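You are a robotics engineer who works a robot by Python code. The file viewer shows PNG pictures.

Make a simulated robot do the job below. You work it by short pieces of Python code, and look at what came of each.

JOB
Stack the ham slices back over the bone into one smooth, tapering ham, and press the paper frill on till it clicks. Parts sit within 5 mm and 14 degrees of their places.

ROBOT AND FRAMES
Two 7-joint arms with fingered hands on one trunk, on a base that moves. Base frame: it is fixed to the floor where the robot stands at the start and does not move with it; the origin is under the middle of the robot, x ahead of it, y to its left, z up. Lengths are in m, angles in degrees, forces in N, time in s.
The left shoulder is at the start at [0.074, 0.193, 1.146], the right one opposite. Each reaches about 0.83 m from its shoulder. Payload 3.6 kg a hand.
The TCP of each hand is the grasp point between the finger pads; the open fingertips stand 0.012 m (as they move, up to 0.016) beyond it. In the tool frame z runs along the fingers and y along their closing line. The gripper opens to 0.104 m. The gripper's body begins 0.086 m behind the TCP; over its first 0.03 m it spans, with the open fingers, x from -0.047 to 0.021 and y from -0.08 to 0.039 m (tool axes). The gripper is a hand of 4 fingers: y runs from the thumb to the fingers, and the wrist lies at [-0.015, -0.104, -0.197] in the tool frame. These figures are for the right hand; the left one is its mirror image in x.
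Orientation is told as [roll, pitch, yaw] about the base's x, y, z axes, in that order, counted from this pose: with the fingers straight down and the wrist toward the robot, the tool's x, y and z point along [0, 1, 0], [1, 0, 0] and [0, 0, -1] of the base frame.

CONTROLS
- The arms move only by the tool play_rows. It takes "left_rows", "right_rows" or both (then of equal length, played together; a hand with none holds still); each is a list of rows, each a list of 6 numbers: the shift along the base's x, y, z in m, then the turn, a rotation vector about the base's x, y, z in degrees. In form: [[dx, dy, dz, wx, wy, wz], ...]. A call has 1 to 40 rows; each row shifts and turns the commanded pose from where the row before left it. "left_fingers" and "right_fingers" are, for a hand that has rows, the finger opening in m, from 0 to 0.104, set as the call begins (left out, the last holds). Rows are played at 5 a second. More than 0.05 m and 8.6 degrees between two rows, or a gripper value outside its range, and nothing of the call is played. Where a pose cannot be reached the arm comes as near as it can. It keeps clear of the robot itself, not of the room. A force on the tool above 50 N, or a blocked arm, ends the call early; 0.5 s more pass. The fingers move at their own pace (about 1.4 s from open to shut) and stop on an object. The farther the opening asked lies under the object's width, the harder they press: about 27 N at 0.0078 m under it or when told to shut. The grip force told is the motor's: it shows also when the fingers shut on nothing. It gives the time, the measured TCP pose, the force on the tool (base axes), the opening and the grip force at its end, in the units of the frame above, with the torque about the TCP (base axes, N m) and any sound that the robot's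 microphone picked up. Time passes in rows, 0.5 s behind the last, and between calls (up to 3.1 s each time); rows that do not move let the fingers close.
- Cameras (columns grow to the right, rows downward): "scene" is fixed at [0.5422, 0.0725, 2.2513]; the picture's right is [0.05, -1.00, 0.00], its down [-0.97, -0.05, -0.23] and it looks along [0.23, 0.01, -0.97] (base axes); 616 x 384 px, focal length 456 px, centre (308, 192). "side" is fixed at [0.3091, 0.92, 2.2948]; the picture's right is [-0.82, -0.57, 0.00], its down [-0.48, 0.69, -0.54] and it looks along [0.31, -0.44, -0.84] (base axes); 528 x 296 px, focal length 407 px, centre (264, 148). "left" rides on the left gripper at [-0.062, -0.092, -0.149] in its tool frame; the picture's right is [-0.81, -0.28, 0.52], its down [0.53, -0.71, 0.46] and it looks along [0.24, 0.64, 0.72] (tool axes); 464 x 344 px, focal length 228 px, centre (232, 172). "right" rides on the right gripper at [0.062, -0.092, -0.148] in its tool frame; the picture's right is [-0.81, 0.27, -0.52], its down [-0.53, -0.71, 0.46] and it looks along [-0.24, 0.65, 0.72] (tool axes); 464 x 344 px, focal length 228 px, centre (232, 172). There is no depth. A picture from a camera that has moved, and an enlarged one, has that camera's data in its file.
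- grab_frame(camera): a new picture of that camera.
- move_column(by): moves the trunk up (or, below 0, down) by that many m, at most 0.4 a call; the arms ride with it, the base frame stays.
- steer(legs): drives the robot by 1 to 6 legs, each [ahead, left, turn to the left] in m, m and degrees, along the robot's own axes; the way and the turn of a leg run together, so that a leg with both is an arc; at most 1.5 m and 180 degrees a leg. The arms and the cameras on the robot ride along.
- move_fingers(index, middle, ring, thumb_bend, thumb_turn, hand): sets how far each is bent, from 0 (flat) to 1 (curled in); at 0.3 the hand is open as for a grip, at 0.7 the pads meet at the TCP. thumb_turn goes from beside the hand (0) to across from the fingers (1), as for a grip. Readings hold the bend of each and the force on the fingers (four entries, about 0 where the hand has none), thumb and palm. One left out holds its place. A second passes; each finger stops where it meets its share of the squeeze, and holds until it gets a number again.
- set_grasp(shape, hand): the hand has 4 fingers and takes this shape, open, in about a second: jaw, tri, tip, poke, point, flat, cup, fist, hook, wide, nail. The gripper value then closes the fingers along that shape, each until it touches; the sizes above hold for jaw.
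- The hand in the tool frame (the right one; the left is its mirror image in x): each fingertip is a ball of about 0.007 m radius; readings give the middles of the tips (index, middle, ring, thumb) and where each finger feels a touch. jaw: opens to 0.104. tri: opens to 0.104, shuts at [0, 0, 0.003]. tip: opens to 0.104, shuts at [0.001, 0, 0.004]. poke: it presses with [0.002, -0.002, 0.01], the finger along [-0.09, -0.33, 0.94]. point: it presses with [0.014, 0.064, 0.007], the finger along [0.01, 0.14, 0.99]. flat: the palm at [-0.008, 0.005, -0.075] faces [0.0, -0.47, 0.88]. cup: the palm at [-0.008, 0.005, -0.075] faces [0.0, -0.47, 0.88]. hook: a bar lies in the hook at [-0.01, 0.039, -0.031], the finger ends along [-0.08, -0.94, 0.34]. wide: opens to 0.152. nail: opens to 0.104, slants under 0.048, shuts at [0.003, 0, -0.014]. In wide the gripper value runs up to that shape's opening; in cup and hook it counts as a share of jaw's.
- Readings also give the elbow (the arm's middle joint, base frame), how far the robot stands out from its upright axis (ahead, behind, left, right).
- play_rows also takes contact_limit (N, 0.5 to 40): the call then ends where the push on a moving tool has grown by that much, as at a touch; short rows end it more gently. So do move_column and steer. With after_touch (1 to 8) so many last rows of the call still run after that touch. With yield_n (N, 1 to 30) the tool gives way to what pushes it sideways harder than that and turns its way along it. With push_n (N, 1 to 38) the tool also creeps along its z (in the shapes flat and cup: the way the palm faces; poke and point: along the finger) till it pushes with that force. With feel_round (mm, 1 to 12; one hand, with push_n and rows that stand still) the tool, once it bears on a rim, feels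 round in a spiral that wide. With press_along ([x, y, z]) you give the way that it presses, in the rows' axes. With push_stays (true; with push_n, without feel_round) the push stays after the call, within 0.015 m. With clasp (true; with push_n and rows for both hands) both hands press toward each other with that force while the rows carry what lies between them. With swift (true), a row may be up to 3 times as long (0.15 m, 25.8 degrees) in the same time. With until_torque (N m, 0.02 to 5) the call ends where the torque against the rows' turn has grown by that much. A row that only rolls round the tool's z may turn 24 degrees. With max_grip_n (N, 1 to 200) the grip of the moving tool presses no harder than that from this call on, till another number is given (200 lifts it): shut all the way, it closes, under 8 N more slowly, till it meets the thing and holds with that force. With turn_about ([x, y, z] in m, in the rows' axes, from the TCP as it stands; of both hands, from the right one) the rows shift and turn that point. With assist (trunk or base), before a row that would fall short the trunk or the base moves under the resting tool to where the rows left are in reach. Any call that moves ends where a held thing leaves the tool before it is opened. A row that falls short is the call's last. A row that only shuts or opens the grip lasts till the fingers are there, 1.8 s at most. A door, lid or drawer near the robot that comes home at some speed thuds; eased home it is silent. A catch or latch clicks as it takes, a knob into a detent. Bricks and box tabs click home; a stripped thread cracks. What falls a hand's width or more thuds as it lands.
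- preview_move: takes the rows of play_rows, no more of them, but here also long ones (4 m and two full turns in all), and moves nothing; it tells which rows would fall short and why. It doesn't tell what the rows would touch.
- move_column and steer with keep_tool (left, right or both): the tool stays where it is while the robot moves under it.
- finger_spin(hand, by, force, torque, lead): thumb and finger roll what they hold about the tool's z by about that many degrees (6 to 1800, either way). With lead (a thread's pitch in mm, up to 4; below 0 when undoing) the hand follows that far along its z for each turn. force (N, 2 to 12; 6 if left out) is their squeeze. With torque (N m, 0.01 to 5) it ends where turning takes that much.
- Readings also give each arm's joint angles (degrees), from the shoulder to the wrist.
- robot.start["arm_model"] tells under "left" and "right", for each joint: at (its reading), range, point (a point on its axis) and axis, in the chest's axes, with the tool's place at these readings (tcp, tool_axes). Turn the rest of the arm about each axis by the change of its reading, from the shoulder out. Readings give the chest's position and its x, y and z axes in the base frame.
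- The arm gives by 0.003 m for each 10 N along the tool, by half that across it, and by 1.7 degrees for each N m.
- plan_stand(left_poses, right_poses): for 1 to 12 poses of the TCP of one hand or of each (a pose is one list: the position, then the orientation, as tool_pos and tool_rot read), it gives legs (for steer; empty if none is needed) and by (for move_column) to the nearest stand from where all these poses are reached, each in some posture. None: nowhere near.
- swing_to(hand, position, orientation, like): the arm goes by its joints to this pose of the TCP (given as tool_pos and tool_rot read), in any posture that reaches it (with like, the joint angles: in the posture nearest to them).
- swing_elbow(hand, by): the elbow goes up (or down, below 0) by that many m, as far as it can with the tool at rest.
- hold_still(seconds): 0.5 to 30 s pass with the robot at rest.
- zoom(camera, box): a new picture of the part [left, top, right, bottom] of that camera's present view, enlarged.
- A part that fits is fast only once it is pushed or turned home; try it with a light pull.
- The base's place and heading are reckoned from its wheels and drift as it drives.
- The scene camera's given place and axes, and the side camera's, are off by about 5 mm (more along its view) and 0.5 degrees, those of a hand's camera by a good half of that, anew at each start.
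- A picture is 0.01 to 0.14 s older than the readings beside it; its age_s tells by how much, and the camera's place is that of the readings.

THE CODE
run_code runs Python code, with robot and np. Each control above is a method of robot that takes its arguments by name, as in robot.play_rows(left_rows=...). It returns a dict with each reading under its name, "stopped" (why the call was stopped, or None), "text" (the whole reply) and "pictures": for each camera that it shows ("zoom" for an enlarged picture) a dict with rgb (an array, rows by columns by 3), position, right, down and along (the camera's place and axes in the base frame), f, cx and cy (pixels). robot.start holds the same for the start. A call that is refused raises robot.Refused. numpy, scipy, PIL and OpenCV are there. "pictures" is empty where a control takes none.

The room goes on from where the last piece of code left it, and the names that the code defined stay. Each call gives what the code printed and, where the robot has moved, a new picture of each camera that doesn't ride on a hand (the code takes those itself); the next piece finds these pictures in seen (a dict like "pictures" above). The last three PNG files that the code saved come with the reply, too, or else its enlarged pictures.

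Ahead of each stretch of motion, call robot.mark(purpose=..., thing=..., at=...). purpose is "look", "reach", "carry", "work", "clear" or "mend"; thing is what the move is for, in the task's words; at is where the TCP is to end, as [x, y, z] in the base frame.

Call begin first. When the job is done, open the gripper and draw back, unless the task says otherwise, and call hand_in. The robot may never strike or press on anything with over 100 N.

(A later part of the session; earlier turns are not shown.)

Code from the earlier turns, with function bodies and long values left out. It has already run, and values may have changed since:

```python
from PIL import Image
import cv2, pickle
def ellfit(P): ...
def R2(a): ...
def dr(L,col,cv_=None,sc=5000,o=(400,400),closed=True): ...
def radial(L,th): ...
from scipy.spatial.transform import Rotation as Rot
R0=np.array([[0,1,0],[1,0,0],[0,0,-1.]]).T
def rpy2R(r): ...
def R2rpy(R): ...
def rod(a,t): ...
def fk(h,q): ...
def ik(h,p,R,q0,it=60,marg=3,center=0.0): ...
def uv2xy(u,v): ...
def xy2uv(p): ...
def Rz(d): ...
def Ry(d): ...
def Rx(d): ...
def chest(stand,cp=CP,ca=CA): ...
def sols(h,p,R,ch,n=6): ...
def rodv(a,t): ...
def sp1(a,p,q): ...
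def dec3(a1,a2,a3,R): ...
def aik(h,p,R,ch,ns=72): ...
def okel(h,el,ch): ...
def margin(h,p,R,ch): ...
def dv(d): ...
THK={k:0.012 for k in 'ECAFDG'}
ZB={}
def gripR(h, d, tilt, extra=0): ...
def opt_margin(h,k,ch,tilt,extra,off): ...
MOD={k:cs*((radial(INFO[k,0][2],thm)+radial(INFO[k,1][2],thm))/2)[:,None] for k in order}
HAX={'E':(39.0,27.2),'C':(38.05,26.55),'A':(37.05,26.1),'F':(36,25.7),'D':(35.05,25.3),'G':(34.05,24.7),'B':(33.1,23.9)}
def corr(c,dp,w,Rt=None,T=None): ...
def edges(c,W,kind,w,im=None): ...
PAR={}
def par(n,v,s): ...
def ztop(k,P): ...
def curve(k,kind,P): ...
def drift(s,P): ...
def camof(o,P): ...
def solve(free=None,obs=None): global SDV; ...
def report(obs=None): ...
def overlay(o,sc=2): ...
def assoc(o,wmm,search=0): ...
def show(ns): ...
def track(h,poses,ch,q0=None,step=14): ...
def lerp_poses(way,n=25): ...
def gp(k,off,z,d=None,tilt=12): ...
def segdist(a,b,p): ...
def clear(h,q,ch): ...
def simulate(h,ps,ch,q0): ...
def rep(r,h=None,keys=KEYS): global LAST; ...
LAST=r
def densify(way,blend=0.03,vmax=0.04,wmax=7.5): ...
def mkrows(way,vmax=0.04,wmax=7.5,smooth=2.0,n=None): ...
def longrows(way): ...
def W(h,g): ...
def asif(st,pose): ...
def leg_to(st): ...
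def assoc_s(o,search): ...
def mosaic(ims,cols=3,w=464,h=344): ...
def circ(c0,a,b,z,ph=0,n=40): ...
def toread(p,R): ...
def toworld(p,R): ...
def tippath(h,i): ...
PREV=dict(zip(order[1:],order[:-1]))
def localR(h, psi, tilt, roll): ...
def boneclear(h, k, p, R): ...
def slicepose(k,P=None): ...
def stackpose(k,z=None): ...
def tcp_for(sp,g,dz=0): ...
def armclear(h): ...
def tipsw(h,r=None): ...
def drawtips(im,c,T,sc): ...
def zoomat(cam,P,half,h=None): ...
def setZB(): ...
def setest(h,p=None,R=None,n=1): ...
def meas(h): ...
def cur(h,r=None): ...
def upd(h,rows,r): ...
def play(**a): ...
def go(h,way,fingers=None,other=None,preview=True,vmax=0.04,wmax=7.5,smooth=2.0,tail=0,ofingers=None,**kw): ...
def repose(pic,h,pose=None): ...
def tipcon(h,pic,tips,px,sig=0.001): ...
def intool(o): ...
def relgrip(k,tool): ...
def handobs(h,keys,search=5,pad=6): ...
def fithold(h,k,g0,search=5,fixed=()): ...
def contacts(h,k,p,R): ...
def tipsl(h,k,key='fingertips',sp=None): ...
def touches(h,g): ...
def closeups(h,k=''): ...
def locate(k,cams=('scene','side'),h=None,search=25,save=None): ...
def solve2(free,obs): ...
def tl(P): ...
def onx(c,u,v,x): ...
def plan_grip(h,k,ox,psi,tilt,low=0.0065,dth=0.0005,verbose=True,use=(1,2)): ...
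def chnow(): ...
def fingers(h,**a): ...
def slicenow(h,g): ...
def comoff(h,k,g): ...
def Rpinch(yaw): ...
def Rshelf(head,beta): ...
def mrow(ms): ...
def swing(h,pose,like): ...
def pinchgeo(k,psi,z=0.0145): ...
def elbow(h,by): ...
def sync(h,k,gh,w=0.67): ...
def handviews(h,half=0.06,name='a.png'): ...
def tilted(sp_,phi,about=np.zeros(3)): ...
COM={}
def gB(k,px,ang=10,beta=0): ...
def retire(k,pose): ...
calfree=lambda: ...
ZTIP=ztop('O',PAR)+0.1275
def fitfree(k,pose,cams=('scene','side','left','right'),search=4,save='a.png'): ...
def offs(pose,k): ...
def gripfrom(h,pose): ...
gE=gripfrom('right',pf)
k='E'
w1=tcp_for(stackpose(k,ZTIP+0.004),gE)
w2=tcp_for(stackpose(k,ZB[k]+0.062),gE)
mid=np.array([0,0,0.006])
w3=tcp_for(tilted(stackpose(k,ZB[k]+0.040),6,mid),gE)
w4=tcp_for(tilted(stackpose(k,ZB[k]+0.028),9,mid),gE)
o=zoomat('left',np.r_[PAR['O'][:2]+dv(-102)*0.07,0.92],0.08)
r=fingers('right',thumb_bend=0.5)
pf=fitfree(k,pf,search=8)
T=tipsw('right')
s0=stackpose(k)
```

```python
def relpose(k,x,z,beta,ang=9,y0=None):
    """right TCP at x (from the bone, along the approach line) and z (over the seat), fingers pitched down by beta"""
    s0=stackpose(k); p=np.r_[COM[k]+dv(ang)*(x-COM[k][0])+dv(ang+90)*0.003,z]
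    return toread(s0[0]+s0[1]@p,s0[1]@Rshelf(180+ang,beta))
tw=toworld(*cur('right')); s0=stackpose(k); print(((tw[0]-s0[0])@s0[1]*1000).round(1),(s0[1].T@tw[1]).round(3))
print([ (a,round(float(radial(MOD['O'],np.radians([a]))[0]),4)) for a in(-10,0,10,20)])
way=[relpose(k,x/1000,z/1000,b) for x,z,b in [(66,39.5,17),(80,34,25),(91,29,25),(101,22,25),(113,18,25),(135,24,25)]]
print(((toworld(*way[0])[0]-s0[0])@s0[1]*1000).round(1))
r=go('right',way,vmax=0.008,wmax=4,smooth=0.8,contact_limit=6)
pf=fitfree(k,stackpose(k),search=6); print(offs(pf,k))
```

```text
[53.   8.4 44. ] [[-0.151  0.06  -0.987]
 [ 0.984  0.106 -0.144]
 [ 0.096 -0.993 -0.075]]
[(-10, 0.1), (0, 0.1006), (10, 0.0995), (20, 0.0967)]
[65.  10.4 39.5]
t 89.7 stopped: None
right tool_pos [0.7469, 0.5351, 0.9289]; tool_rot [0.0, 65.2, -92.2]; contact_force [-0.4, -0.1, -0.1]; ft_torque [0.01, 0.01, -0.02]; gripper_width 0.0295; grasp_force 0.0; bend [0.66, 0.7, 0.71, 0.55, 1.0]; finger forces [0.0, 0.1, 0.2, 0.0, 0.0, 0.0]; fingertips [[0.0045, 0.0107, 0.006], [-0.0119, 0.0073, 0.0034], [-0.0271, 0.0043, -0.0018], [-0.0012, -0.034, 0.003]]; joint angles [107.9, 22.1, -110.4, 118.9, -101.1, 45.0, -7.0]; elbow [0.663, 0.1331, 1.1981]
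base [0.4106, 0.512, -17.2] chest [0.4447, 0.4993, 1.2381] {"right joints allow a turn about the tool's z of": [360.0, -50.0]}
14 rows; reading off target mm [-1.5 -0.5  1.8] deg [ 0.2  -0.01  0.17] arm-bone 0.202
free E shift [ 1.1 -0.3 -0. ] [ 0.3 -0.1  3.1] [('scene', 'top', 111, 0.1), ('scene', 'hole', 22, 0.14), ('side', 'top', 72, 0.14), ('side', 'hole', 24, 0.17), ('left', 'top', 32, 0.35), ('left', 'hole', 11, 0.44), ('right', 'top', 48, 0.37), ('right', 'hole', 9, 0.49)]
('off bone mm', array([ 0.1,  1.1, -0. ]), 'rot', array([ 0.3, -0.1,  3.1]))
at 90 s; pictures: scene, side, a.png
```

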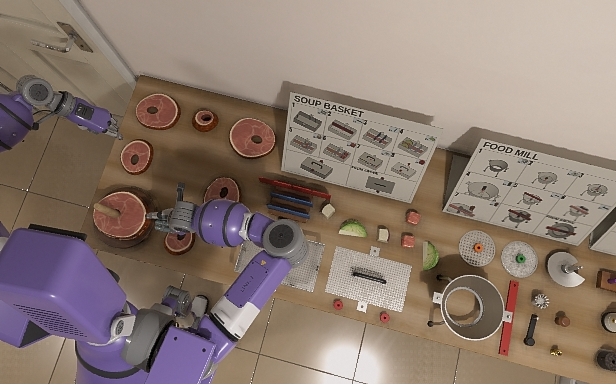

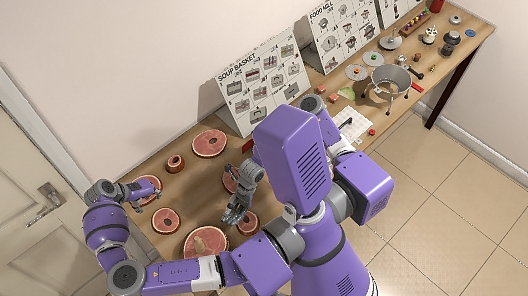

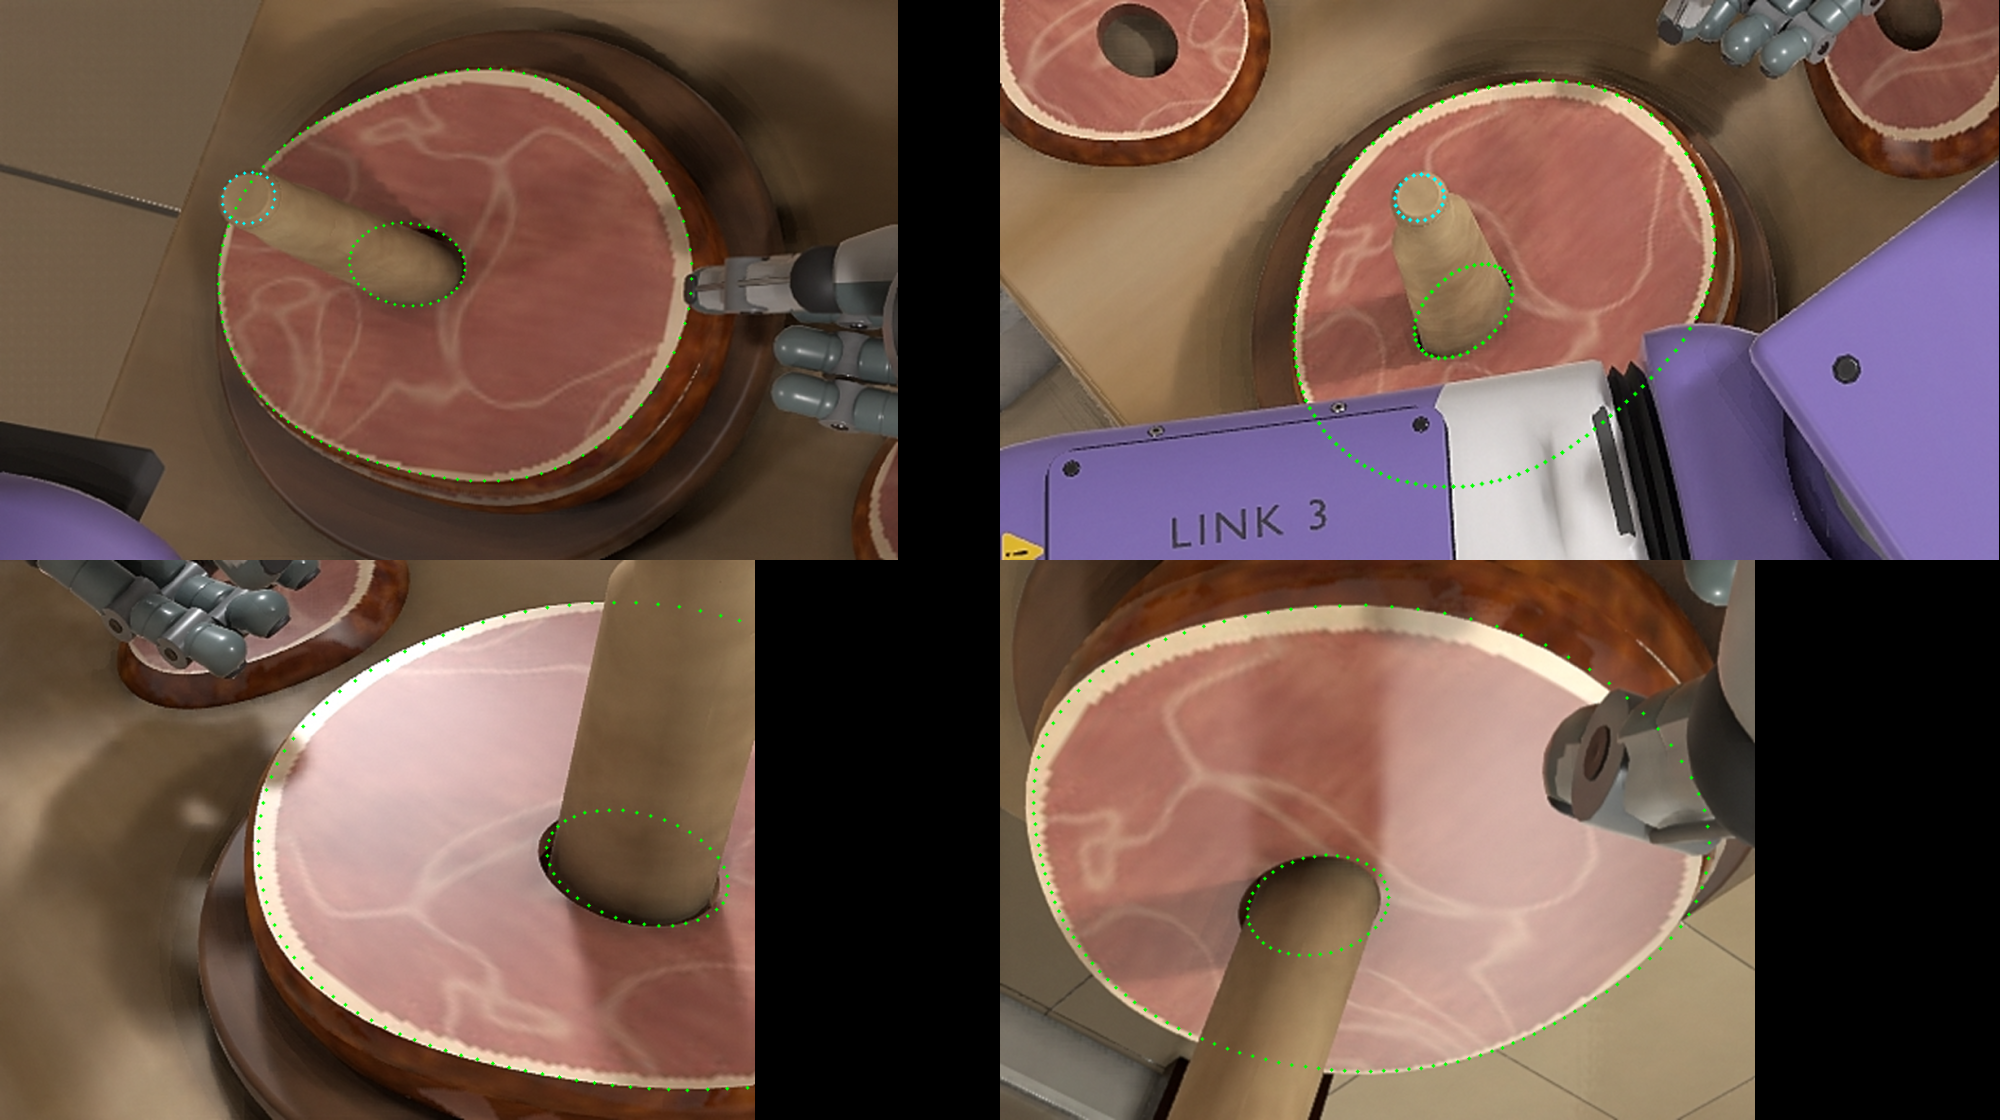

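```python
SEAT={'E':pf}
def pinch2(k,psi,off=0,lean=0,z=0.0145):
    """left hand; pinch line direction psi (thumb->index) in the slice frame; the index meets the hole wall where its normal is turned by off from the line; lean>0 takes the wrist toward tool -x"""
    u=dv(psi); n=dv(psi+off); a,b=np.array(HAX[k])/2000
    ts=np.linspace(0,2*np.pi,721); E=np.c_[a*np.cos(ts),b*np.sin(ts)]; w=E[np.argmin(E@n)]
    c=w+n*0.007; w=c-u*0.007
    s=np.linspace(0,0.13,521); Pp=w-s[:,None]*u; th_=np.arctan2(Pp[:,1],Pp[:,0]); rmf=lambda t:(radial(MOD[k],t)+radial(MOD[PREV[k]],t))/2*1.004
    j=np.argmax(np.hypot(*Pp.T)>rmf(th_)); wd=s[j]; t=th_[j]+np.array([-.03,.03]); Q=rmf(t)[:,None]*np.c_[np.cos(t),np.sin(t)]; tg=Q[1]-Q[0]
    rimoff=(np.degrees(np.arctan2(-tg[0],tg[1]))-(psi+180)+180)%360-180
    d=np.cross(u,COM[k]-w); R=Rz(psi)@R0@Ry(lean)
    tipmid=np.r_[w-u*wd/2,z-0.004]
    return (tipmid-R[:,2]*0.004,R),wd,dict(d=round(d*1000,1),rimoff=round(rimoff,1),c=(c*1000).round(1))
print(pinch2('C',0)[0][0],pinchgeo('C',0)[0][0], (pinch2('C',0,0,20)[0][1]@[0,0,-1]).round(2),(Rz(0)@R0)[:,0])
for psi,off in[(-90,0),(-90,-15),(-100,-15),(-105,-15),(-110,-15),(-120,-15),(-130,-10)]: print(psi,off,pinch2('C',psi,off)[1:])
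ch=chnow()
for k_,psis in[('C',(-80,-90,-100,-110,-120,-135)),('A',(0,15,30)),('F',(0,15,30)),('D',(0,-15)),('G',(0,)),('B',(0,-30,-60,-90,-120))]:
    for psi in psis:
        print(k_,psi,[(ln,round(margin('left',*tcp_for(slicepose(k_),pinch2(k_,psi,0,ln)[0]),ch))) for ln in(-25,-15,0,15,25,35)])
```

```text
[-0.03965  0.       0.0145 ] [-0.03965  0.       0.0145 ] [ 0.   -0.34  0.94] [0. 1. 0.]
-90 0 (np.float64(0.05225), {'d': np.float64(18.0), 'rimoff': np.float64(17.0), 'c': array([0. , 6.3])})
-90 -15 (np.float64(0.05425), {'d': np.float64(13.0), 'rimoff': np.float64(12.7), 'c': array([5. , 5.6])})
-100 -15 (np.float64(0.05775), {'d': np.float64(10.9), 'rimoff': np.float64(9.3), 'c': array([7.7, 4.7])})
-105 -15 (np.float64(0.059000000000000004), {'d': np.float64(10.1), 'rimoff': np.float64(7.7), 'c': array([8.6, 4.2])})
-110 -15 (np.float64(0.06), {'d': np.float64(9.3), 'rimoff': np.float64(6.5), 'c': array([9.4, 3.7])})
-120 -15 (np.float64(0.062), {'d': np.float64(7.7), 'rimoff': np.float64(6.4), 'c': array([10.6,  2.7])})
-130 -10 (np.float64(0.06375), {'d': np.float64(6.7), 'rimoff': np.float64(9.0), 'c': array([11. ,  2.2])})
C -80 [(-25, 40), (-15, 35), (0, 25), (15, -1), (25, -1), (35, -1)]
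C -90 [(-25, 42), (-15, 38), (0, 30), (15, -1), (25, -1), (35, -1)]
C -100 [(-25, 44), (-15, 41), (0, 34), (15, 27), (25, 21), (35, -1)]
C -110 [(-25, 42), (-15, 41), (0, 38), (15, 32), (25, 27), (35, 22)]
C -120 [(-25, 31), (-15, 39), (0, 39), (15, 36), (25, 33), (35, 29)]
C -135 [(-25, -1), (-15, 20), (0, 39), (15, 40), (25, 39), (35, 37)]
A 0 [(-25, -1), (-15, -1), (0, -1), (15, 17), (25, 36), (35, 47)]
A 15 [(-25, -1), (-15, -1), (0, -1), (15, 39), (25, 51), (35, 60)]
A 30 [(-25, -1), (-15, -1), (0, 30), (15, 52), (25, 62), (35, 57)]
F 0 [(-25, -1), (-15, -1), (0, -1), (15, -1), (25, 11), (35, 12)]
F 15 [(-25, -1), (-15, -1), (0, -1), (15, 25), (25, 32), (35, 36)]
F 30 [(-25, -1), (-15, -1), (0, 20), (15, 39), (25, 45), (35, 50)]
D 0 [(-25, 25), (-15, 21), (0, 18), (15, 19), (25, 21), (35, 19)]
D -15 [(-25, 33), (-15, 27), (0, 21), (15, 17), (25, 17), (35, 19)]
G 0 [(-25, 23), (-15, 26), (0, 32), (15, 36), (25, 37), (35, 39)]
B 0 [(-25, -1), (-15, -1), (0, -1), (15, -1), (25, -1), (35, -1)]
B -30 [(-25, 30), (-15, 20), (0, -1), (15, -1), (25, -1), (35, -1)]
B -60 [(-25, 45), (-15, 42), (0, 30), (15, -1), (25, -1), (35, -1)]
B -90 [(-25, 60), (-15, 55), (0, 46), (15, 36), (25, 27), (35, -1)]
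B -120 [(-25, 46), (-15, 51), (0, 56), (15, 50), (25, 46), (35, 41)]
at 90 s; pictures: none, as the robot has not moved
```

```python
def gB(k,px,ang=10,beta=0,roll=8):
    R=Rshelf(180+ang,beta)@Rz(-roll); p=COM[k]+dv(ang)*(px-COM[k][0])+dv(ang+90)*0.003
    return np.r_[p,THK[k]/2-0.001]-R[:,2]*0.003,R
k='C'
res=[]
for psi,ln in[(-100,0),(-100,12),(-110,0),(-110,12)]:
  gA=pinch2(k,psi,-15,ln)[0]
  for hd in(-102,-92,-82,-72):
    for ang in(-10,0,8):
      g=gB(k,0.050,ang)
      for x,y in[(0.86,0.52),(0.88,0.50),(0.90,0.46),(0.86,0.47),(0.90,0.52)]:
        sp=(np.array([x,y,0.955]),Rz(hd))
        a=margin('left',*tcp_for(sp,gA),ch); b=margin('right',*tcp_for(sp,g),ch); pb=tcp_for(sp,g); b2=margin('right',pb[0]-pb[1][:,2]*0.08,pb[1],ch)
        res.append((round(min(a,b,b2)),psi,ln,hd,ang,x,y,round(a),round(b),round(b2)))
res.sort(reverse=True)
for r_ in res[:25]: print(r_)
print([r_ for r_ in res if r_[3]==-102][:6]); print([r_ for r_ in res if r_[3]==-92][:6])
for ang in(-10,0,8): print(ang,[round(margin('right',*tcp_for(stackpose(k,z),gB(k,0.05,ang)),ch)) for z in(0.94,1.04)])
for p,hd in[((0.74,0.25,1.02),80),((0.72,0.28,1.02),80),((0.76,0.22,1.02),85),((0.72,0.32,1.02),70),((0.70,0.30,1.02),60)]:
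    print(p,hd,[round(margin('right',np.array(p),Rshelf(hd,b),ch)) for b in(0,15,25)])
```

```text
(33, -100, 12, -72, -10, 0.86, 0.47, 33, 53, 47)
(31, -100, 12, -72, -10, 0.86, 0.52, 31, 49, 53)
(30, -100, 12, -72, 0, 0.86, 0.52, 31, 41, 30)
(29, -100, 12, -72, -10, 0.88, 0.5, 29, 47, 43)
(28, -100, 12, -82, 8, 0.86, 0.47, 28, 47, 30)
(28, -100, 12, -82, 0, 0.86, 0.47, 28, 54, 47)
(28, -100, 12, -82, -10, 0.86, 0.47, 28, 54, 59)
(28, -110, 12, -72, -10, 0.86, 0.47, 28, 53, 47)
(27, -100, 12, -72, -10, 0.9, 0.46, 27, 43, 28)
(27, -100, 12, -82, 8, 0.86, 0.52, 27, 43, 37)
(27, -100, 12, -82, 0, 0.86, 0.52, 27, 49, 53)
(27, -100, 12, -82, -10, 0.86, 0.52, 27, 52, 55)
(27, -110, 12, -72, 0, 0.86, 0.52, 27, 41, 30)
(27, -110, 12, -72, -10, 0.86, 0.52, 27, 49, 53)
(26, -100, 12, -72, -10, 0.9, 0.52, 26, 41, 36)
(26, -100, 12, -82, 0, 0.88, 0.5, 26, 48, 44)
(26, -100, 12, -82, -10, 0.88, 0.5, 26, 54, 58)
(26, -100, 0, -72, 0, 0.86, 0.52, 26, 41, 30)
(26, -100, 0, -72, -10, 0.86, 0.52, 26, 49, 53)
(26, -100, 0, -72, -10, 0.86, 0.47, 26, 53, 47)
(25, -110, 12, -72, -10, 0.88, 0.5, 25, 47, 43)
(24, -100, 12, -92, 8, 0.86, 0.47, 24, 56, 51)
(24, -100, 12, -92, 0, 0.86, 0.47, 24, 53, 59)
(24, -100, 12, -92, -10, 0.86, 0.47, 24, 43, 45)
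(24, -100, 0, -82, 8, 0.86, 0.52, 24, 43, 37)
[(21, -100, 12, -102, 8, 0.86, 0.52, 21, 48, 51), (21, -100, 12, -102, 0, 0.86, 0.52, 21, 40, 40), (21, -100, 12, -102, -10, 0.86, 0.52, 21, 32, 27), (20, -100, 12, -102, 8, 0.86, 0.47, 20, 50, 55), (20, -100, 12, -102, 0, 0.86, 0.47, 20, 42, 44), (20, -100, 12, -102, -10, 0.86, 0.47, 20, 33, 31)]
[(24, -100, 12, -92, 8, 0.86, 0.47, 24, 56, 51), (24, -100, 12, -92, 0, 0.86, 0.47, 24, 53, 59), (24, -100, 12, -92, -10, 0.86, 0.47, 24, 43, 45), (23, -100, 12, -92, 8, 0.86, 0.52, 23, 51, 55), (23, -100, 12, -92, 0, 0.86, 0.52, 23, 51, 55), (23, -100, 12, -92, -10, 0.86, 0.52, 23, 41, 40)]
-10 [19, 9]
0 [24, 15]
8 [29, 20]
(0.74, 0.25, 1.02) 80 [35, 28, 25]
(0.72, 0.28, 1.02) 80 [26, 20, 17]
(0.76, 0.22, 1.02) 85 [46, 40, 35]
(0.72, 0.32, 1.02) 70 [14, 10, 8]
(0.7, 0.3, 1.02) 60 [7, 2, 1]
at 90 s; pictures: none, as the robot has not moved
```

```python
def caps(h,q,ch):
    p,R,pts,_=fk(h,q); W=pts@ch[1].T+ch[0]; p=ch[1]@p+ch[0]; R=ch[1]@R; s=1 if h=='right' else -1
    T=lambda v:p+R@(np.array(v)*[s,1,1])
    return [('upper',W[1],W[3],.06),('fore',W[3],W[5],.06),('wrist',W[5],T([-.013,-.025,-.10]),.045),('fing',T([-.012,.01,-.07]),T([-.012,0,-.02]),.038),('thumb',T([0,-.05,-.09]),T([0,-.03,0]),.018),('cam',T([.03,-.085,-.15]),T([.07,-.095,-.155]),.028)]
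def ssd(a,b,c,d):
    t=np.linspace(0,1,13)[:,None]; A=a+t*(b-a); B=c+t*(d-c); return np.linalg.norm(A[:,None]-B[None],axis=2).min()
def armarm(ql,qr,ch):
    return min((round(ssd(a[1],a[2],b[1],b[2])-a[3]-b[3],3),a[0],b[0]) for a in caps('left',ql,ch) for b in caps('right',qr,ch))
def follow(h,way,n,q0=None,ch=None,pose0=None):
    ch=ch or chnow(); q=np.array(q0 if q0 is not None else LAST[h+'_joint angles']); p,R=pose0 or cur(h); out=[]
    for w in mkrows([(p,R)]+list(way),n=n):
        p=p+w[:3]; R=Rot.from_rotvec(np.radians(w[3:])).as_matrix()@R
        Q,el,mg=aik(h,p,R,ch,ns=180)
        if not len(Q): out.append((q,-99)); continue
        c=np.linalg.norm(Q-q,axis=1)+np.maximum(0,15-mg)*1.5; j=np.argmin(c); q=Q[j]; out.append((q,mg[j]))
    return out
k='C'; gA,wd,info=pinch2(k,-105,-15,12); print(wd,info)
hov=tcp_for(slicepose(k),gA,0.035); pick=tcp_for(slicepose(k),gA)
RW=(np.array([0.75,0.20,1.03]),Rshelf(84,10))
wl=[(np.array([1.0,0.55,1.04]),Rpinch(-75)),(hov[0]+[0,0.02,0.05],hov[1]),hov]
wr=[(cur('right')[0]+[0,-0.04,0.06],Rshelf(87,20)),RW]
fl=follow('left',wl,16); fr=follow('right',wr,16)
for (ql,ml),(qr,mr) in zip(fl,fr): print(ql.round(),round(ml),round(mr),armarm(ql,qr,ch),round(clear('left',ql,ch)[0],3),clear('left',ql,ch)[1].round(2))
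Q,el,mg=aik('left',*pick,ch)
for q,e,m in zip(Q,el,mg):
    if np.abs(q-fl[-1][0]).max()<60: print(q.round(),e.round(3),round(m),round(clear('left',q,ch)[0],3),armarm(q,fr[-1][0],ch))
```

```text
0.059000000000000004 {'d': np.float64(10.1), 'rimoff': np.float64(7.7), 'c': array([8.6, 4.2])}
[ 125.   67. -106.   85.  130.  -72.  -72.] 34 25 (np.float64(0.21), 'fing', 'cam') 0.211 [0.74 0.9  1.25]
[ 125.   66. -107.   86.  129.  -68.  -67.] 35 23 (np.float64(0.208), 'fing', 'cam') 0.209 [0.74 0.9  1.26]
[ 125.   64. -107.   87.  127.  -63.  -59.] 37 21 (np.float64(0.209), 'fing', 'cam') 0.207 [0.75 0.89 1.26]
[ 126.   61. -108.   88.  124.  -57.  -49.] 39 20 (np.float64(0.214), 'fing', 'cam') 0.204 [0.76 0.87 1.26]
[ 126.   57. -109.   90.  120.  -52.  -39.] 38 19 (np.float64(0.219), 'fing', 'thumb') 0.201 [0.77 0.86 1.27]
[ 128.   54. -112.   91.  114.  -46.  -27.] 35 19 (np.float64(0.221), 'fing', 'thumb') 0.199 [0.78 0.84 1.28]
[ 129.   49. -115.   94.  105.  -41.  -12.] 32 19 (np.float64(0.202), 'cam', 'thumb') 0.191 [0.79 0.82 1.28]
[ 129.   44. -118.   95.   94.  -38.    5.] 29 20 (np.float64(0.18), 'cam', 'thumb') 0.185 [0.8  0.8  1.29]
[ 129.   38. -119.   95.   82.  -38.   23.] 28 22 (np.float64(0.157), 'cam', 'thumb') 0.181 [0.81 0.77 1.29]
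[ 127.   32. -119.   94.   73.  -40.   38.] 28 25 (np.float64(0.135), 'cam', 'thumb') 0.18 [0.82 0.73 1.29]
[ 126.   25. -119.   91.   67.  -44.   50.] 28 27 (np.float64(0.115), 'cam', 'thumb') 0.177 [0.83 0.7  1.29]
[ 123.   18. -118.   86.   63.  -49.   58.] 29 31 (np.float64(0.097), 'cam', 'thumb') 0.17 [0.83 0.66 1.28]
[ 120.   12. -118.   80.   61.  -52.   63.] 29 35 (np.float64(0.085), 'cam', 'thumb') 0.163 [0.83 0.63 1.26]
[ 117.    8. -118.   75.   60.  -53.   65.] 29 39 (np.float64(0.081), 'cam', 'thumb') 0.152 [0.82 0.6  1.24]
[ 115.    6. -119.   72.   59.  -52.   65.] 28 42 (np.float64(0.084), 'cam', 'thumb') 0.146 [0.82 0.59 1.23]
[ 114.    5. -120.   70.   59.  -51.   66.] 27 43 (np.float64(0.085), 'cam', 'thumb') 0.144 [0.82 0.59 1.23]
[ 78.   5. -63.  67.  19. -71.  35.] [0.774 0.599 1.065] 28 0.006 (np.float64(0.091), 'cam', 'fing')
[ 80.   6. -68.  67.  22. -70.  38.] [0.78  0.602 1.075] 29 0.011 (np.float64(0.091), 'cam', 'fing')
[ 83.   7. -72.  67.  25. -68.  41.] [0.787 0.605 1.085] 30 0.018 (np.float64(0.091), 'cam', 'fing')
[ 85.   7. -77.  67.  28. -67.  44.] [0.793 0.606 1.096] 30 0.027 (np.float64(0.091), 'cam', 'fing')
[ 88.   8. -81.  67.  31. -66.  46.] [0.798 0.607 1.107] 31 0.037 (np.float64(0.091), 'cam', 'fing')
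[ 91.   8. -86.  67.  34. -64.  49.] [0.803 0.607 1.118] 31 0.048 (np.float64(0.091), 'cam', 'fing')
[ 93.   8. -91.  67.  37. -63.  52.] [0.807 0.606 1.129] 31 0.059 (np.float64(0.091), 'cam', 'fing')
[ 96.   8. -95.  67.  40. -61.  54.] [0.81  0.604 1.141] 31 0.07 (np.float64(0.091), 'cam', 'fing')
[  99.    8. -100.   67.   43.  -59.   57.] [0.813 0.602 1.153] 31 0.082 (np.float64(0.091), 'cam', 'fing')
[ 101.    7. -105.   67.   46.  -57.   59.] [0.815 0.599 1.164] 30 0.093 (np.float64(0.091), 'cam', 'fing')
[ 104.    6. -109.   67.   49.  -55.   61.] [0.816 0.595 1.176] 29 0.103 (np.float64(0.091), 'cam', 'fing')
[ 106.    6. -114.   67.   51.  -53.   64.] [0.817 0.59  1.187] 29 0.113 (np.float64(0.091), 'cam', 'fing')
[ 109.    4. -118.   67.   54.  -50.   66.] [0.816 0.584 1.198] 27 0.123 (np.float64(0.091), 'cam', 'fing')
[ 111.    3. -122.   67.   57.  -48.   68.] [0.815 0.578 1.209] 25 0.132 (np.float64(0.091), 'cam', 'fing')
[ 113.    2. -127.   67.   60.  -46.   70.] [0.814 0.571 1.219] 20 0.141 (np.float64(0.091), 'cam', 'fing')
[ 115.   -0. -131.   67.   62.  -43.   72.] [0.811 0.564 1.228] 16 0.149 (np.float64(0.091), 'cam', 'fing')
[ 117.   -2. -135.   67.   65.  -41.   74.] [0.808 0.556 1.237] 12 0.157 (np.float64(0.091), 'cam', 'fing')
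[ 119.   -4. -139.   67.   68.  -38.   76.] [0.804 0.548 1.245] 8 0.165 (np.float64(0.091), 'cam', 'fing')
[ 121.   -6. -143.   67.   70.  -35.   77.] [0.8   0.54  1.253] 4 0.171 (np.float64(0.091), 'cam', 'fing')
at 90 s; pictures: none, as the robot has not moved
```

```python
robot.mark(purpose='reach',thing='ham slice C (second largest)',at=[float(x) for x in pick[0]])
r=go('left',wl,fingers=round(wd+0.007,4),other=wr,ofingers=0.05,vmax=0.035,wmax=6.5)
gh,im=fithold('left',k,relgrip(k,toworld(*cur('left')))); 
T=np.array(LAST['left_fingertips']); print((T@gh[1].T+gh[0]).round(4)); print('want',(T@gA[1].T+gA[0]+[0,0,.035]).round(4))
Image.fromarray(im).save('a.png')
```

```text
t 93.2 stopped: None
left tool_pos [0.9986, 0.3022, 0.9077]; tool_rot [11.9, 0.3, -34.0]; contact_force [0.0, 1.2, -0.6]; ft_torque [0.03, 0.0, 0.05]; gripper_width 0.0664; grasp_force 0.0; bend [0.44, 0.93, 0.95, 0.45, 1.0]; finger forces [0.0, 0.0, 0.0, 0.1, 0.0, 0.0]; fingertips [[0.0002, 0.0394, 0.0039], [0.009, -0.004, -0.0475], [0.0249, -0.0073, -0.0558], [0.0009, -0.0415, 0.0022]]; joint angles [111.9, 6.3, -115.4, 70.5, 56.6, -53.7, 63.5]; elbow [0.8206, 0.5934, 1.2174]
right tool_pos [0.7475, 0.1977, 1.0291]; tool_rot [0.3, 79.9, -95.4]; contact_force [-0.6, -0.6, 0.1]; ft_torque [-0.02, -0.01, 0.01]; gripper_width 0.0482; grasp_force 0.1; bend [0.51, 0.51, 0.51, 0.52, 1.0]; finger forces [0.0, 0.0, 0.1, 0.0, 0.0, 0.1]; fingertips [[0.006, 0.0318, 0.0045], [-0.0114, 0.032, 0.005], [-0.0284, 0.0323, -0.0004], [0.0005, -0.0332, 0.0028]]; joint angles [111.7, 72.9, -101.2, 101.2, -48.6, 70.1, -85.2]; elbow [0.4337, -0.0034, 1.2231]
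base [0.4106, 0.512, -17.2] chest [0.4453, 0.4982, 1.2396] {"left joints allow a turn about the tool's z of": [70.0, -60.0], "right joints allow a turn about the tool's z of": [80.0, -60.0]}
15 rows; reading off target mm [-0.2  1.1 -1. ] deg [ 0.08  0.3  -0.04] arm-bone 0.137
held C shift mm [ 0.1 -1.5  0.1] turn deg [-0.3 -0.   0.1] [('top', 75, 0.28), ('hole', 40, 0.25)]
[[0.0081 0.0027 0.0454]
 [0.0174 0.0448 0.0977]
 [0.0316 0.0443 0.1092]
 [0.0295 0.0807 0.0477]]
want [[0.008  0.0013 0.0456]
 [0.0172 0.0438 0.0977]
 [0.0315 0.0434 0.1092]
 [0.0293 0.0794 0.0474]]
at 93 s; pictures: scene, side, a.png
```

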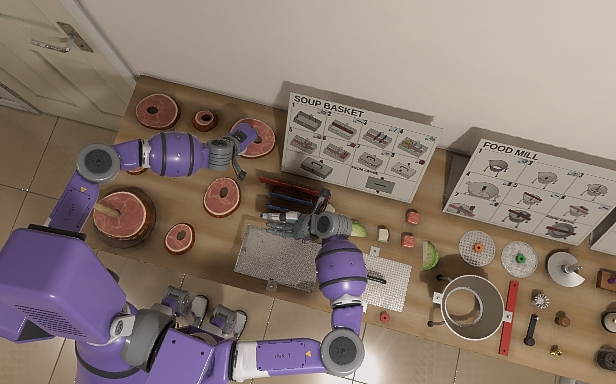

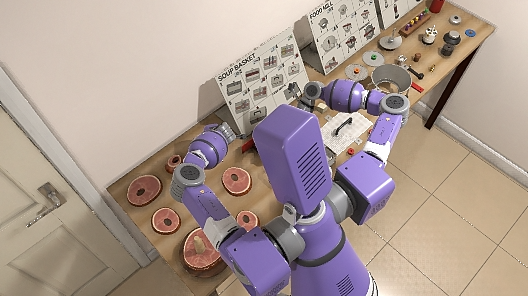

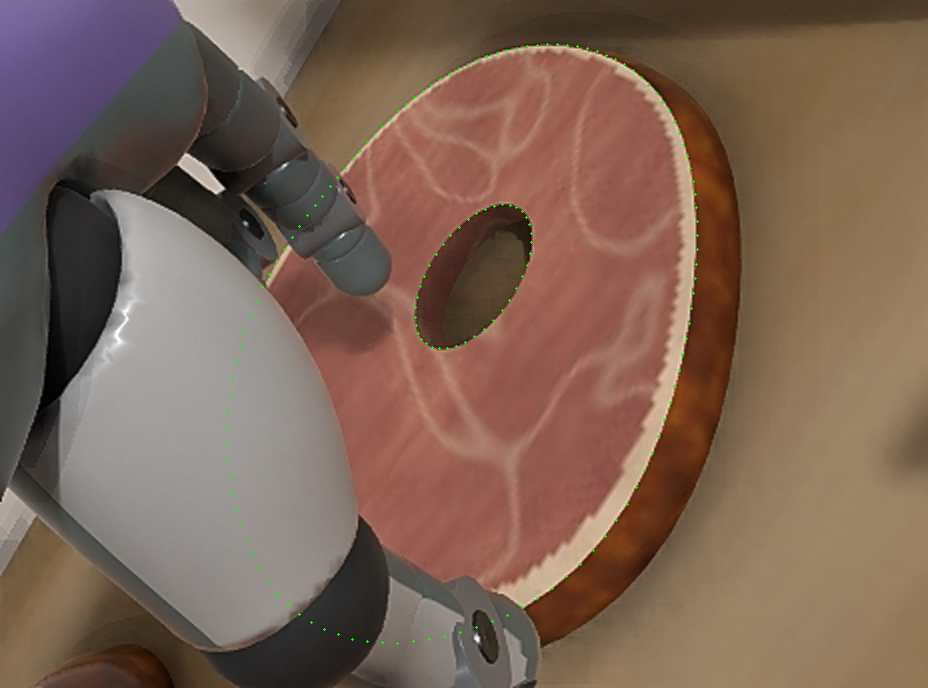

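```python
sync('left',k,gh)
g1=(gA[0]+np.r_[dv(-105)*0.001,0],gA[1])
r=go('left',[tcp_for(slicepose(k),g1,0.012),tcp_for(slicepose(k),g1,-0.002)],vmax=0.006,smooth=0.6,contact_limit=3)
gh,im=fithold('left',k,relgrip(k,toworld(*cur('left')))); touches('left',gh); print(gh[0])
Image.fromarray(im).save('a.png')
```

```text
t 95.6 stopped: stopped in row 7 (left hand): the force on the tool changed by as much as was asked; the commanded pose now lies on the row's line, as far along as the tool got
left tool_pos [0.9985, 0.3003, 0.8728]; tool_rot [12.1, 0.2, -34.2]; contact_force [-0.4, -0.2, 1.1]; ft_torque [0.0, -0.03, 0.02]; gripper_width 0.0664; grasp_force 0.1; bend [0.44, 0.93, 0.95, 0.45, 1.0]; finger forces [0.6, 0.1, 0.1, 0.1, 0.0, 0.0]; fingertips [[0.0002, 0.0394, 0.0039], [0.009, -0.004, -0.0475], [0.0249, -0.0073, -0.0558], [0.0009, -0.0415, 0.0022]]; joint angles [107.3, 4.6, -116.0, 66.1, 53.2, -51.2, 64.2]; elbow [0.814, 0.5843, 1.1908]
base [0.4106, 0.512, -17.2] chest [0.4452, 0.4983, 1.2395] {'left_touch': [[-0.0026, 0.0435, 0.0116], None, None, None], "left joints allow a turn about the tool's z of": [30.0, -60.0], 'stopped in row 7 (left hand)': "the force on the tool changed by as much as was asked; the commanded pose now lies on the row's line, as far along as the tool got"}
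  (estimate reset; reading-command mm [-1.2 -0.3  1.1] [ 0.2  0.1 -0.2] )
7 rows; reading off target mm [-1.2 -0.3  1.1] deg [ 0.19  0.11 -0.24] arm-bone 0.12
held C shift mm [ 0.4 -0.3  0.2] turn deg [-0.1 -0.1 -0.1] [('top', 67, 0.26), ('hole', 34, 0.25)]
   index [6.6 1.7 9.4] touch [ 4.4 -1.9  1.3]
   middle [15.8 43.9 61.8] touch None
   ring [30.  43.4 73.2] touch None
   thumb [28.  79.7 11.7] touch None
[0.01588404 0.03998335 0.01342511]
at 96 s; pictures: scene, side, a.png
```

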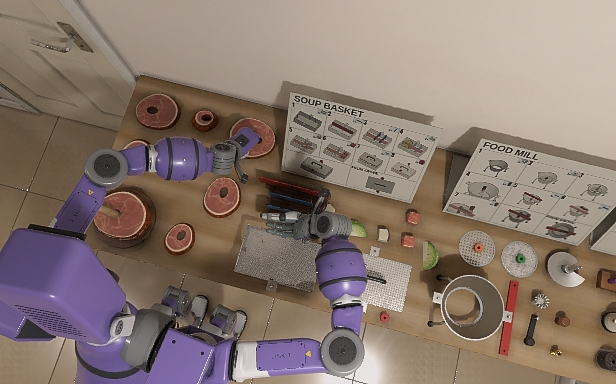

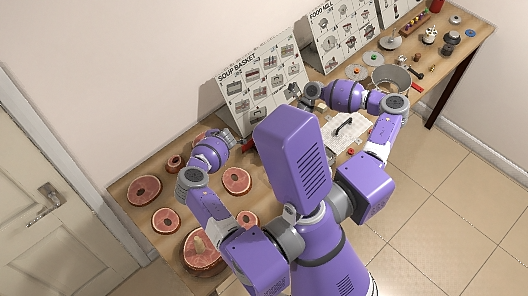

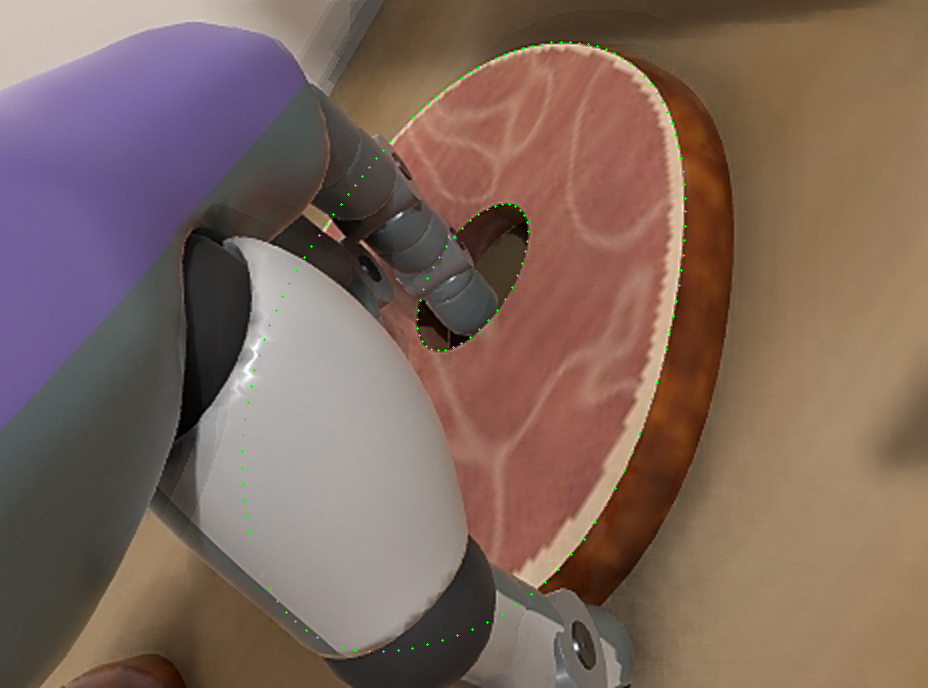

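```python
r=play(left_rows=[[0]*6]*4,left_fingers=round(wd-0.014,4),max_grip_n=20)
gh,im0=fithold('left',k,gh); touches('left',gh)
if r['left_grasp_force']>12:
    robot.mark(purpose='carry',thing='ham slice C (second largest)',at=[0.9,0.48,0.97])
    r=play(left_rows=[[0,0,z,0,0,0] for z in(.001,.002,.003,.004,.004)])
    gh2,im=fithold('left',k,gh,search=8); touches('left',gh2)
    Image.fromarray(np.hstack([cv2.resize(i,(900,670)) for i in(im0,im)])).save('a.png')
```

```text
t 97.3 stopped: None
left tool_pos [0.9986, 0.3007, 0.8732]; tool_rot [12.0, 0.4, -34.1]; contact_force [-0.5, -1.4, 2.2]; ft_torque [0.06, 0.11, -0.01]; gripper_width 0.0489; grasp_force 15.4; bend [0.5, 1.0, 1.0, 0.52, 1.0]; finger forces [15.6, 0.1, 0.1, 0.0, 15.3, 0.0]; fingertips [[0.0003, 0.0321, 0.0039], [0.009, -0.0018, -0.0565], [0.0256, -0.005, -0.0635], [0.0, -0.0328, 0.0031]]; joint angles [107.3, 4.6, -115.9, 65.9, 53.6, -51.2, 63.8]; elbow [0.814, 0.5843, 1.1908]
base [0.4106, 0.512, -17.2] chest [0.445, 0.4982, 1.2396] {'left_mean force': [-0.43, -0.18, 1.66], 'left_touch': [[0.0018, 0.0288, 0.0033], None, None, [0.0, -0.0281, 0.0068]], 'right_mean force': [-0.05, -0.12, 0.09], "left joints allow a turn about the tool's z of": [30.0, -60.0]}
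held C shift mm [-0.2 -0.2 -0.3] turn deg [-0.2 -0.2  0.3] [('top', 66, 0.29), ('hole', 30, 0.25)]
   index [8.9 8.8 9.8] touch [11.1 11.7 10.7]
   middle [14.1 42.  71. ] touch None
   ring [29.2 41.1 81.2] touch None
   thumb [25.7 71.5 11.1] touch [25.2 66.8  7.4]
t 98.7 stopped: None
left tool_pos [1.0005, 0.3011, 0.8877]; tool_rot [12.0, 0.4, -34.1]; contact_force [-0.3, -0.1, -3.2]; ft_torque [0.05, 0.03, 0.01]; gripper_width 0.0482; grasp_force 11.9; bend [0.5, 1.0, 1.0, 0.52, 1.0]; finger forces [10.7, 0.1, 0.0, 0.1, 9.7, 0.0]; fingertips [[0.0003, 0.0321, 0.0039], [0.0092, -0.0025, -0.0577], [0.0246, -0.004, -0.0644], [0.0, -0.0328, 0.0031]]; joint angles [108.6, 5.3, -115.1, 67.4, 54.4, -52.4, 63.2]; elbow [0.8184, 0.5888, 1.2013]
base [0.4106, 0.512, -17.2] chest [0.4454, 0.4982, 1.2395] {'left_touch': [[-0.0001, 0.0282, 0.0033], None, None, [-0.0006, -0.0277, 0.006]], "left joints allow a turn about the tool's z of": [70.0, -60.0]}
held C shift mm [-0.9  0.6  0.8] turn deg [ 1.   8.  -0.3] [('top', 65, 0.25), ('hole', 31, 0.25)]
   index [ 8.5  8.4 10.2] touch [ 8.9 12.3 10.7]
   middle [ 5.  43.3 72.1] touch None
   ring [17.1 41.3 83.7] touch None
   thumb [24.7 71.2 12.7] touch [23.8 66.3  9.6]
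at 99 s; pictures: scene, side, a.png
```

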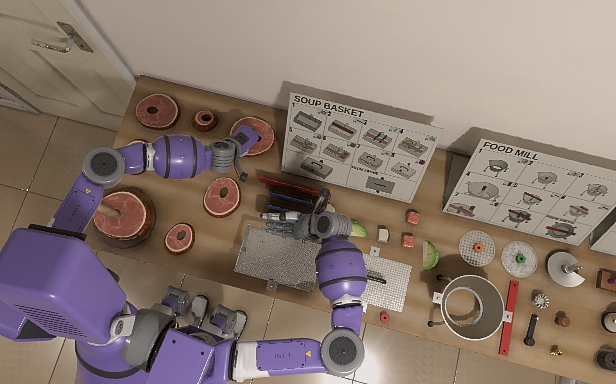

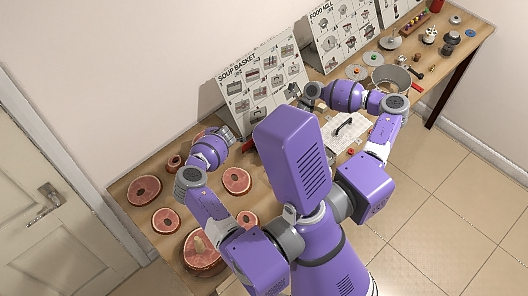

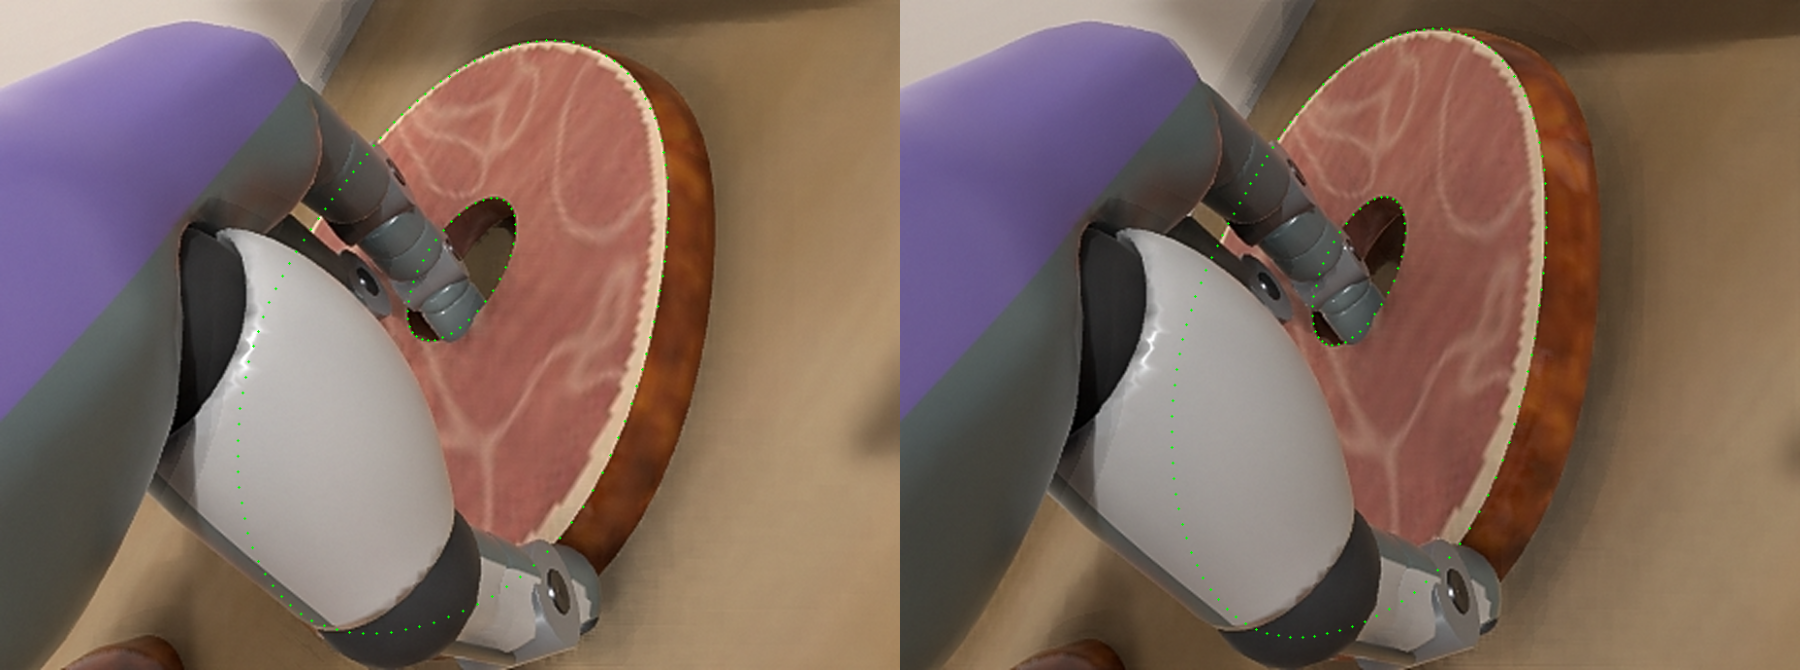

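```python
def lowest(k,pose):
    Wd=np.c_[MOD[PREV[k]]*PAR['sc'][0],np.zeros(len(MOD[PREV[k]]))]@pose[1].T+pose[0]; j=np.argmin(Wd[:,2]); return round((Wd[j,2]-(PAR['zt'][0]-0.012 if 'zt' in PAR else zt-0.012))*1000,1),MOD[PREV[k]][j].round(3)
sp=slicenow('left',gh2); print(sp[0],lowest(k,sp),lowest(k,slicepose(k)))
pf=fitfree(k,sp,cams=('scene','side','left','right')); print(pf[0],lowest(k,pf))
```

```text
[1.0270205  0.26464045 0.87426683] (np.float64(2.0), array([ 0.095, -0.005])) (np.float64(0.0), array([-0.062, -0.   ]))
free C shift [-0.3 -0.2 -0.3] [-0.3  0.1  1. ] [('scene', 'top', 94, 0.23), ('scene', 'hole', 15, 0.33), ('side', 'top', 19, 0.16), ('left', 'top', 51, 0.23), ('left', 'hole', 31, 0.34), ('right', 'top', 62, 0.19), ('right', 'hole', 21, 0.6)]
[1.02672838 0.26443834 0.87399328] (np.float64(1.6), array([ 0.095, -0.005]))
at 99 s; pictures: a.png
```

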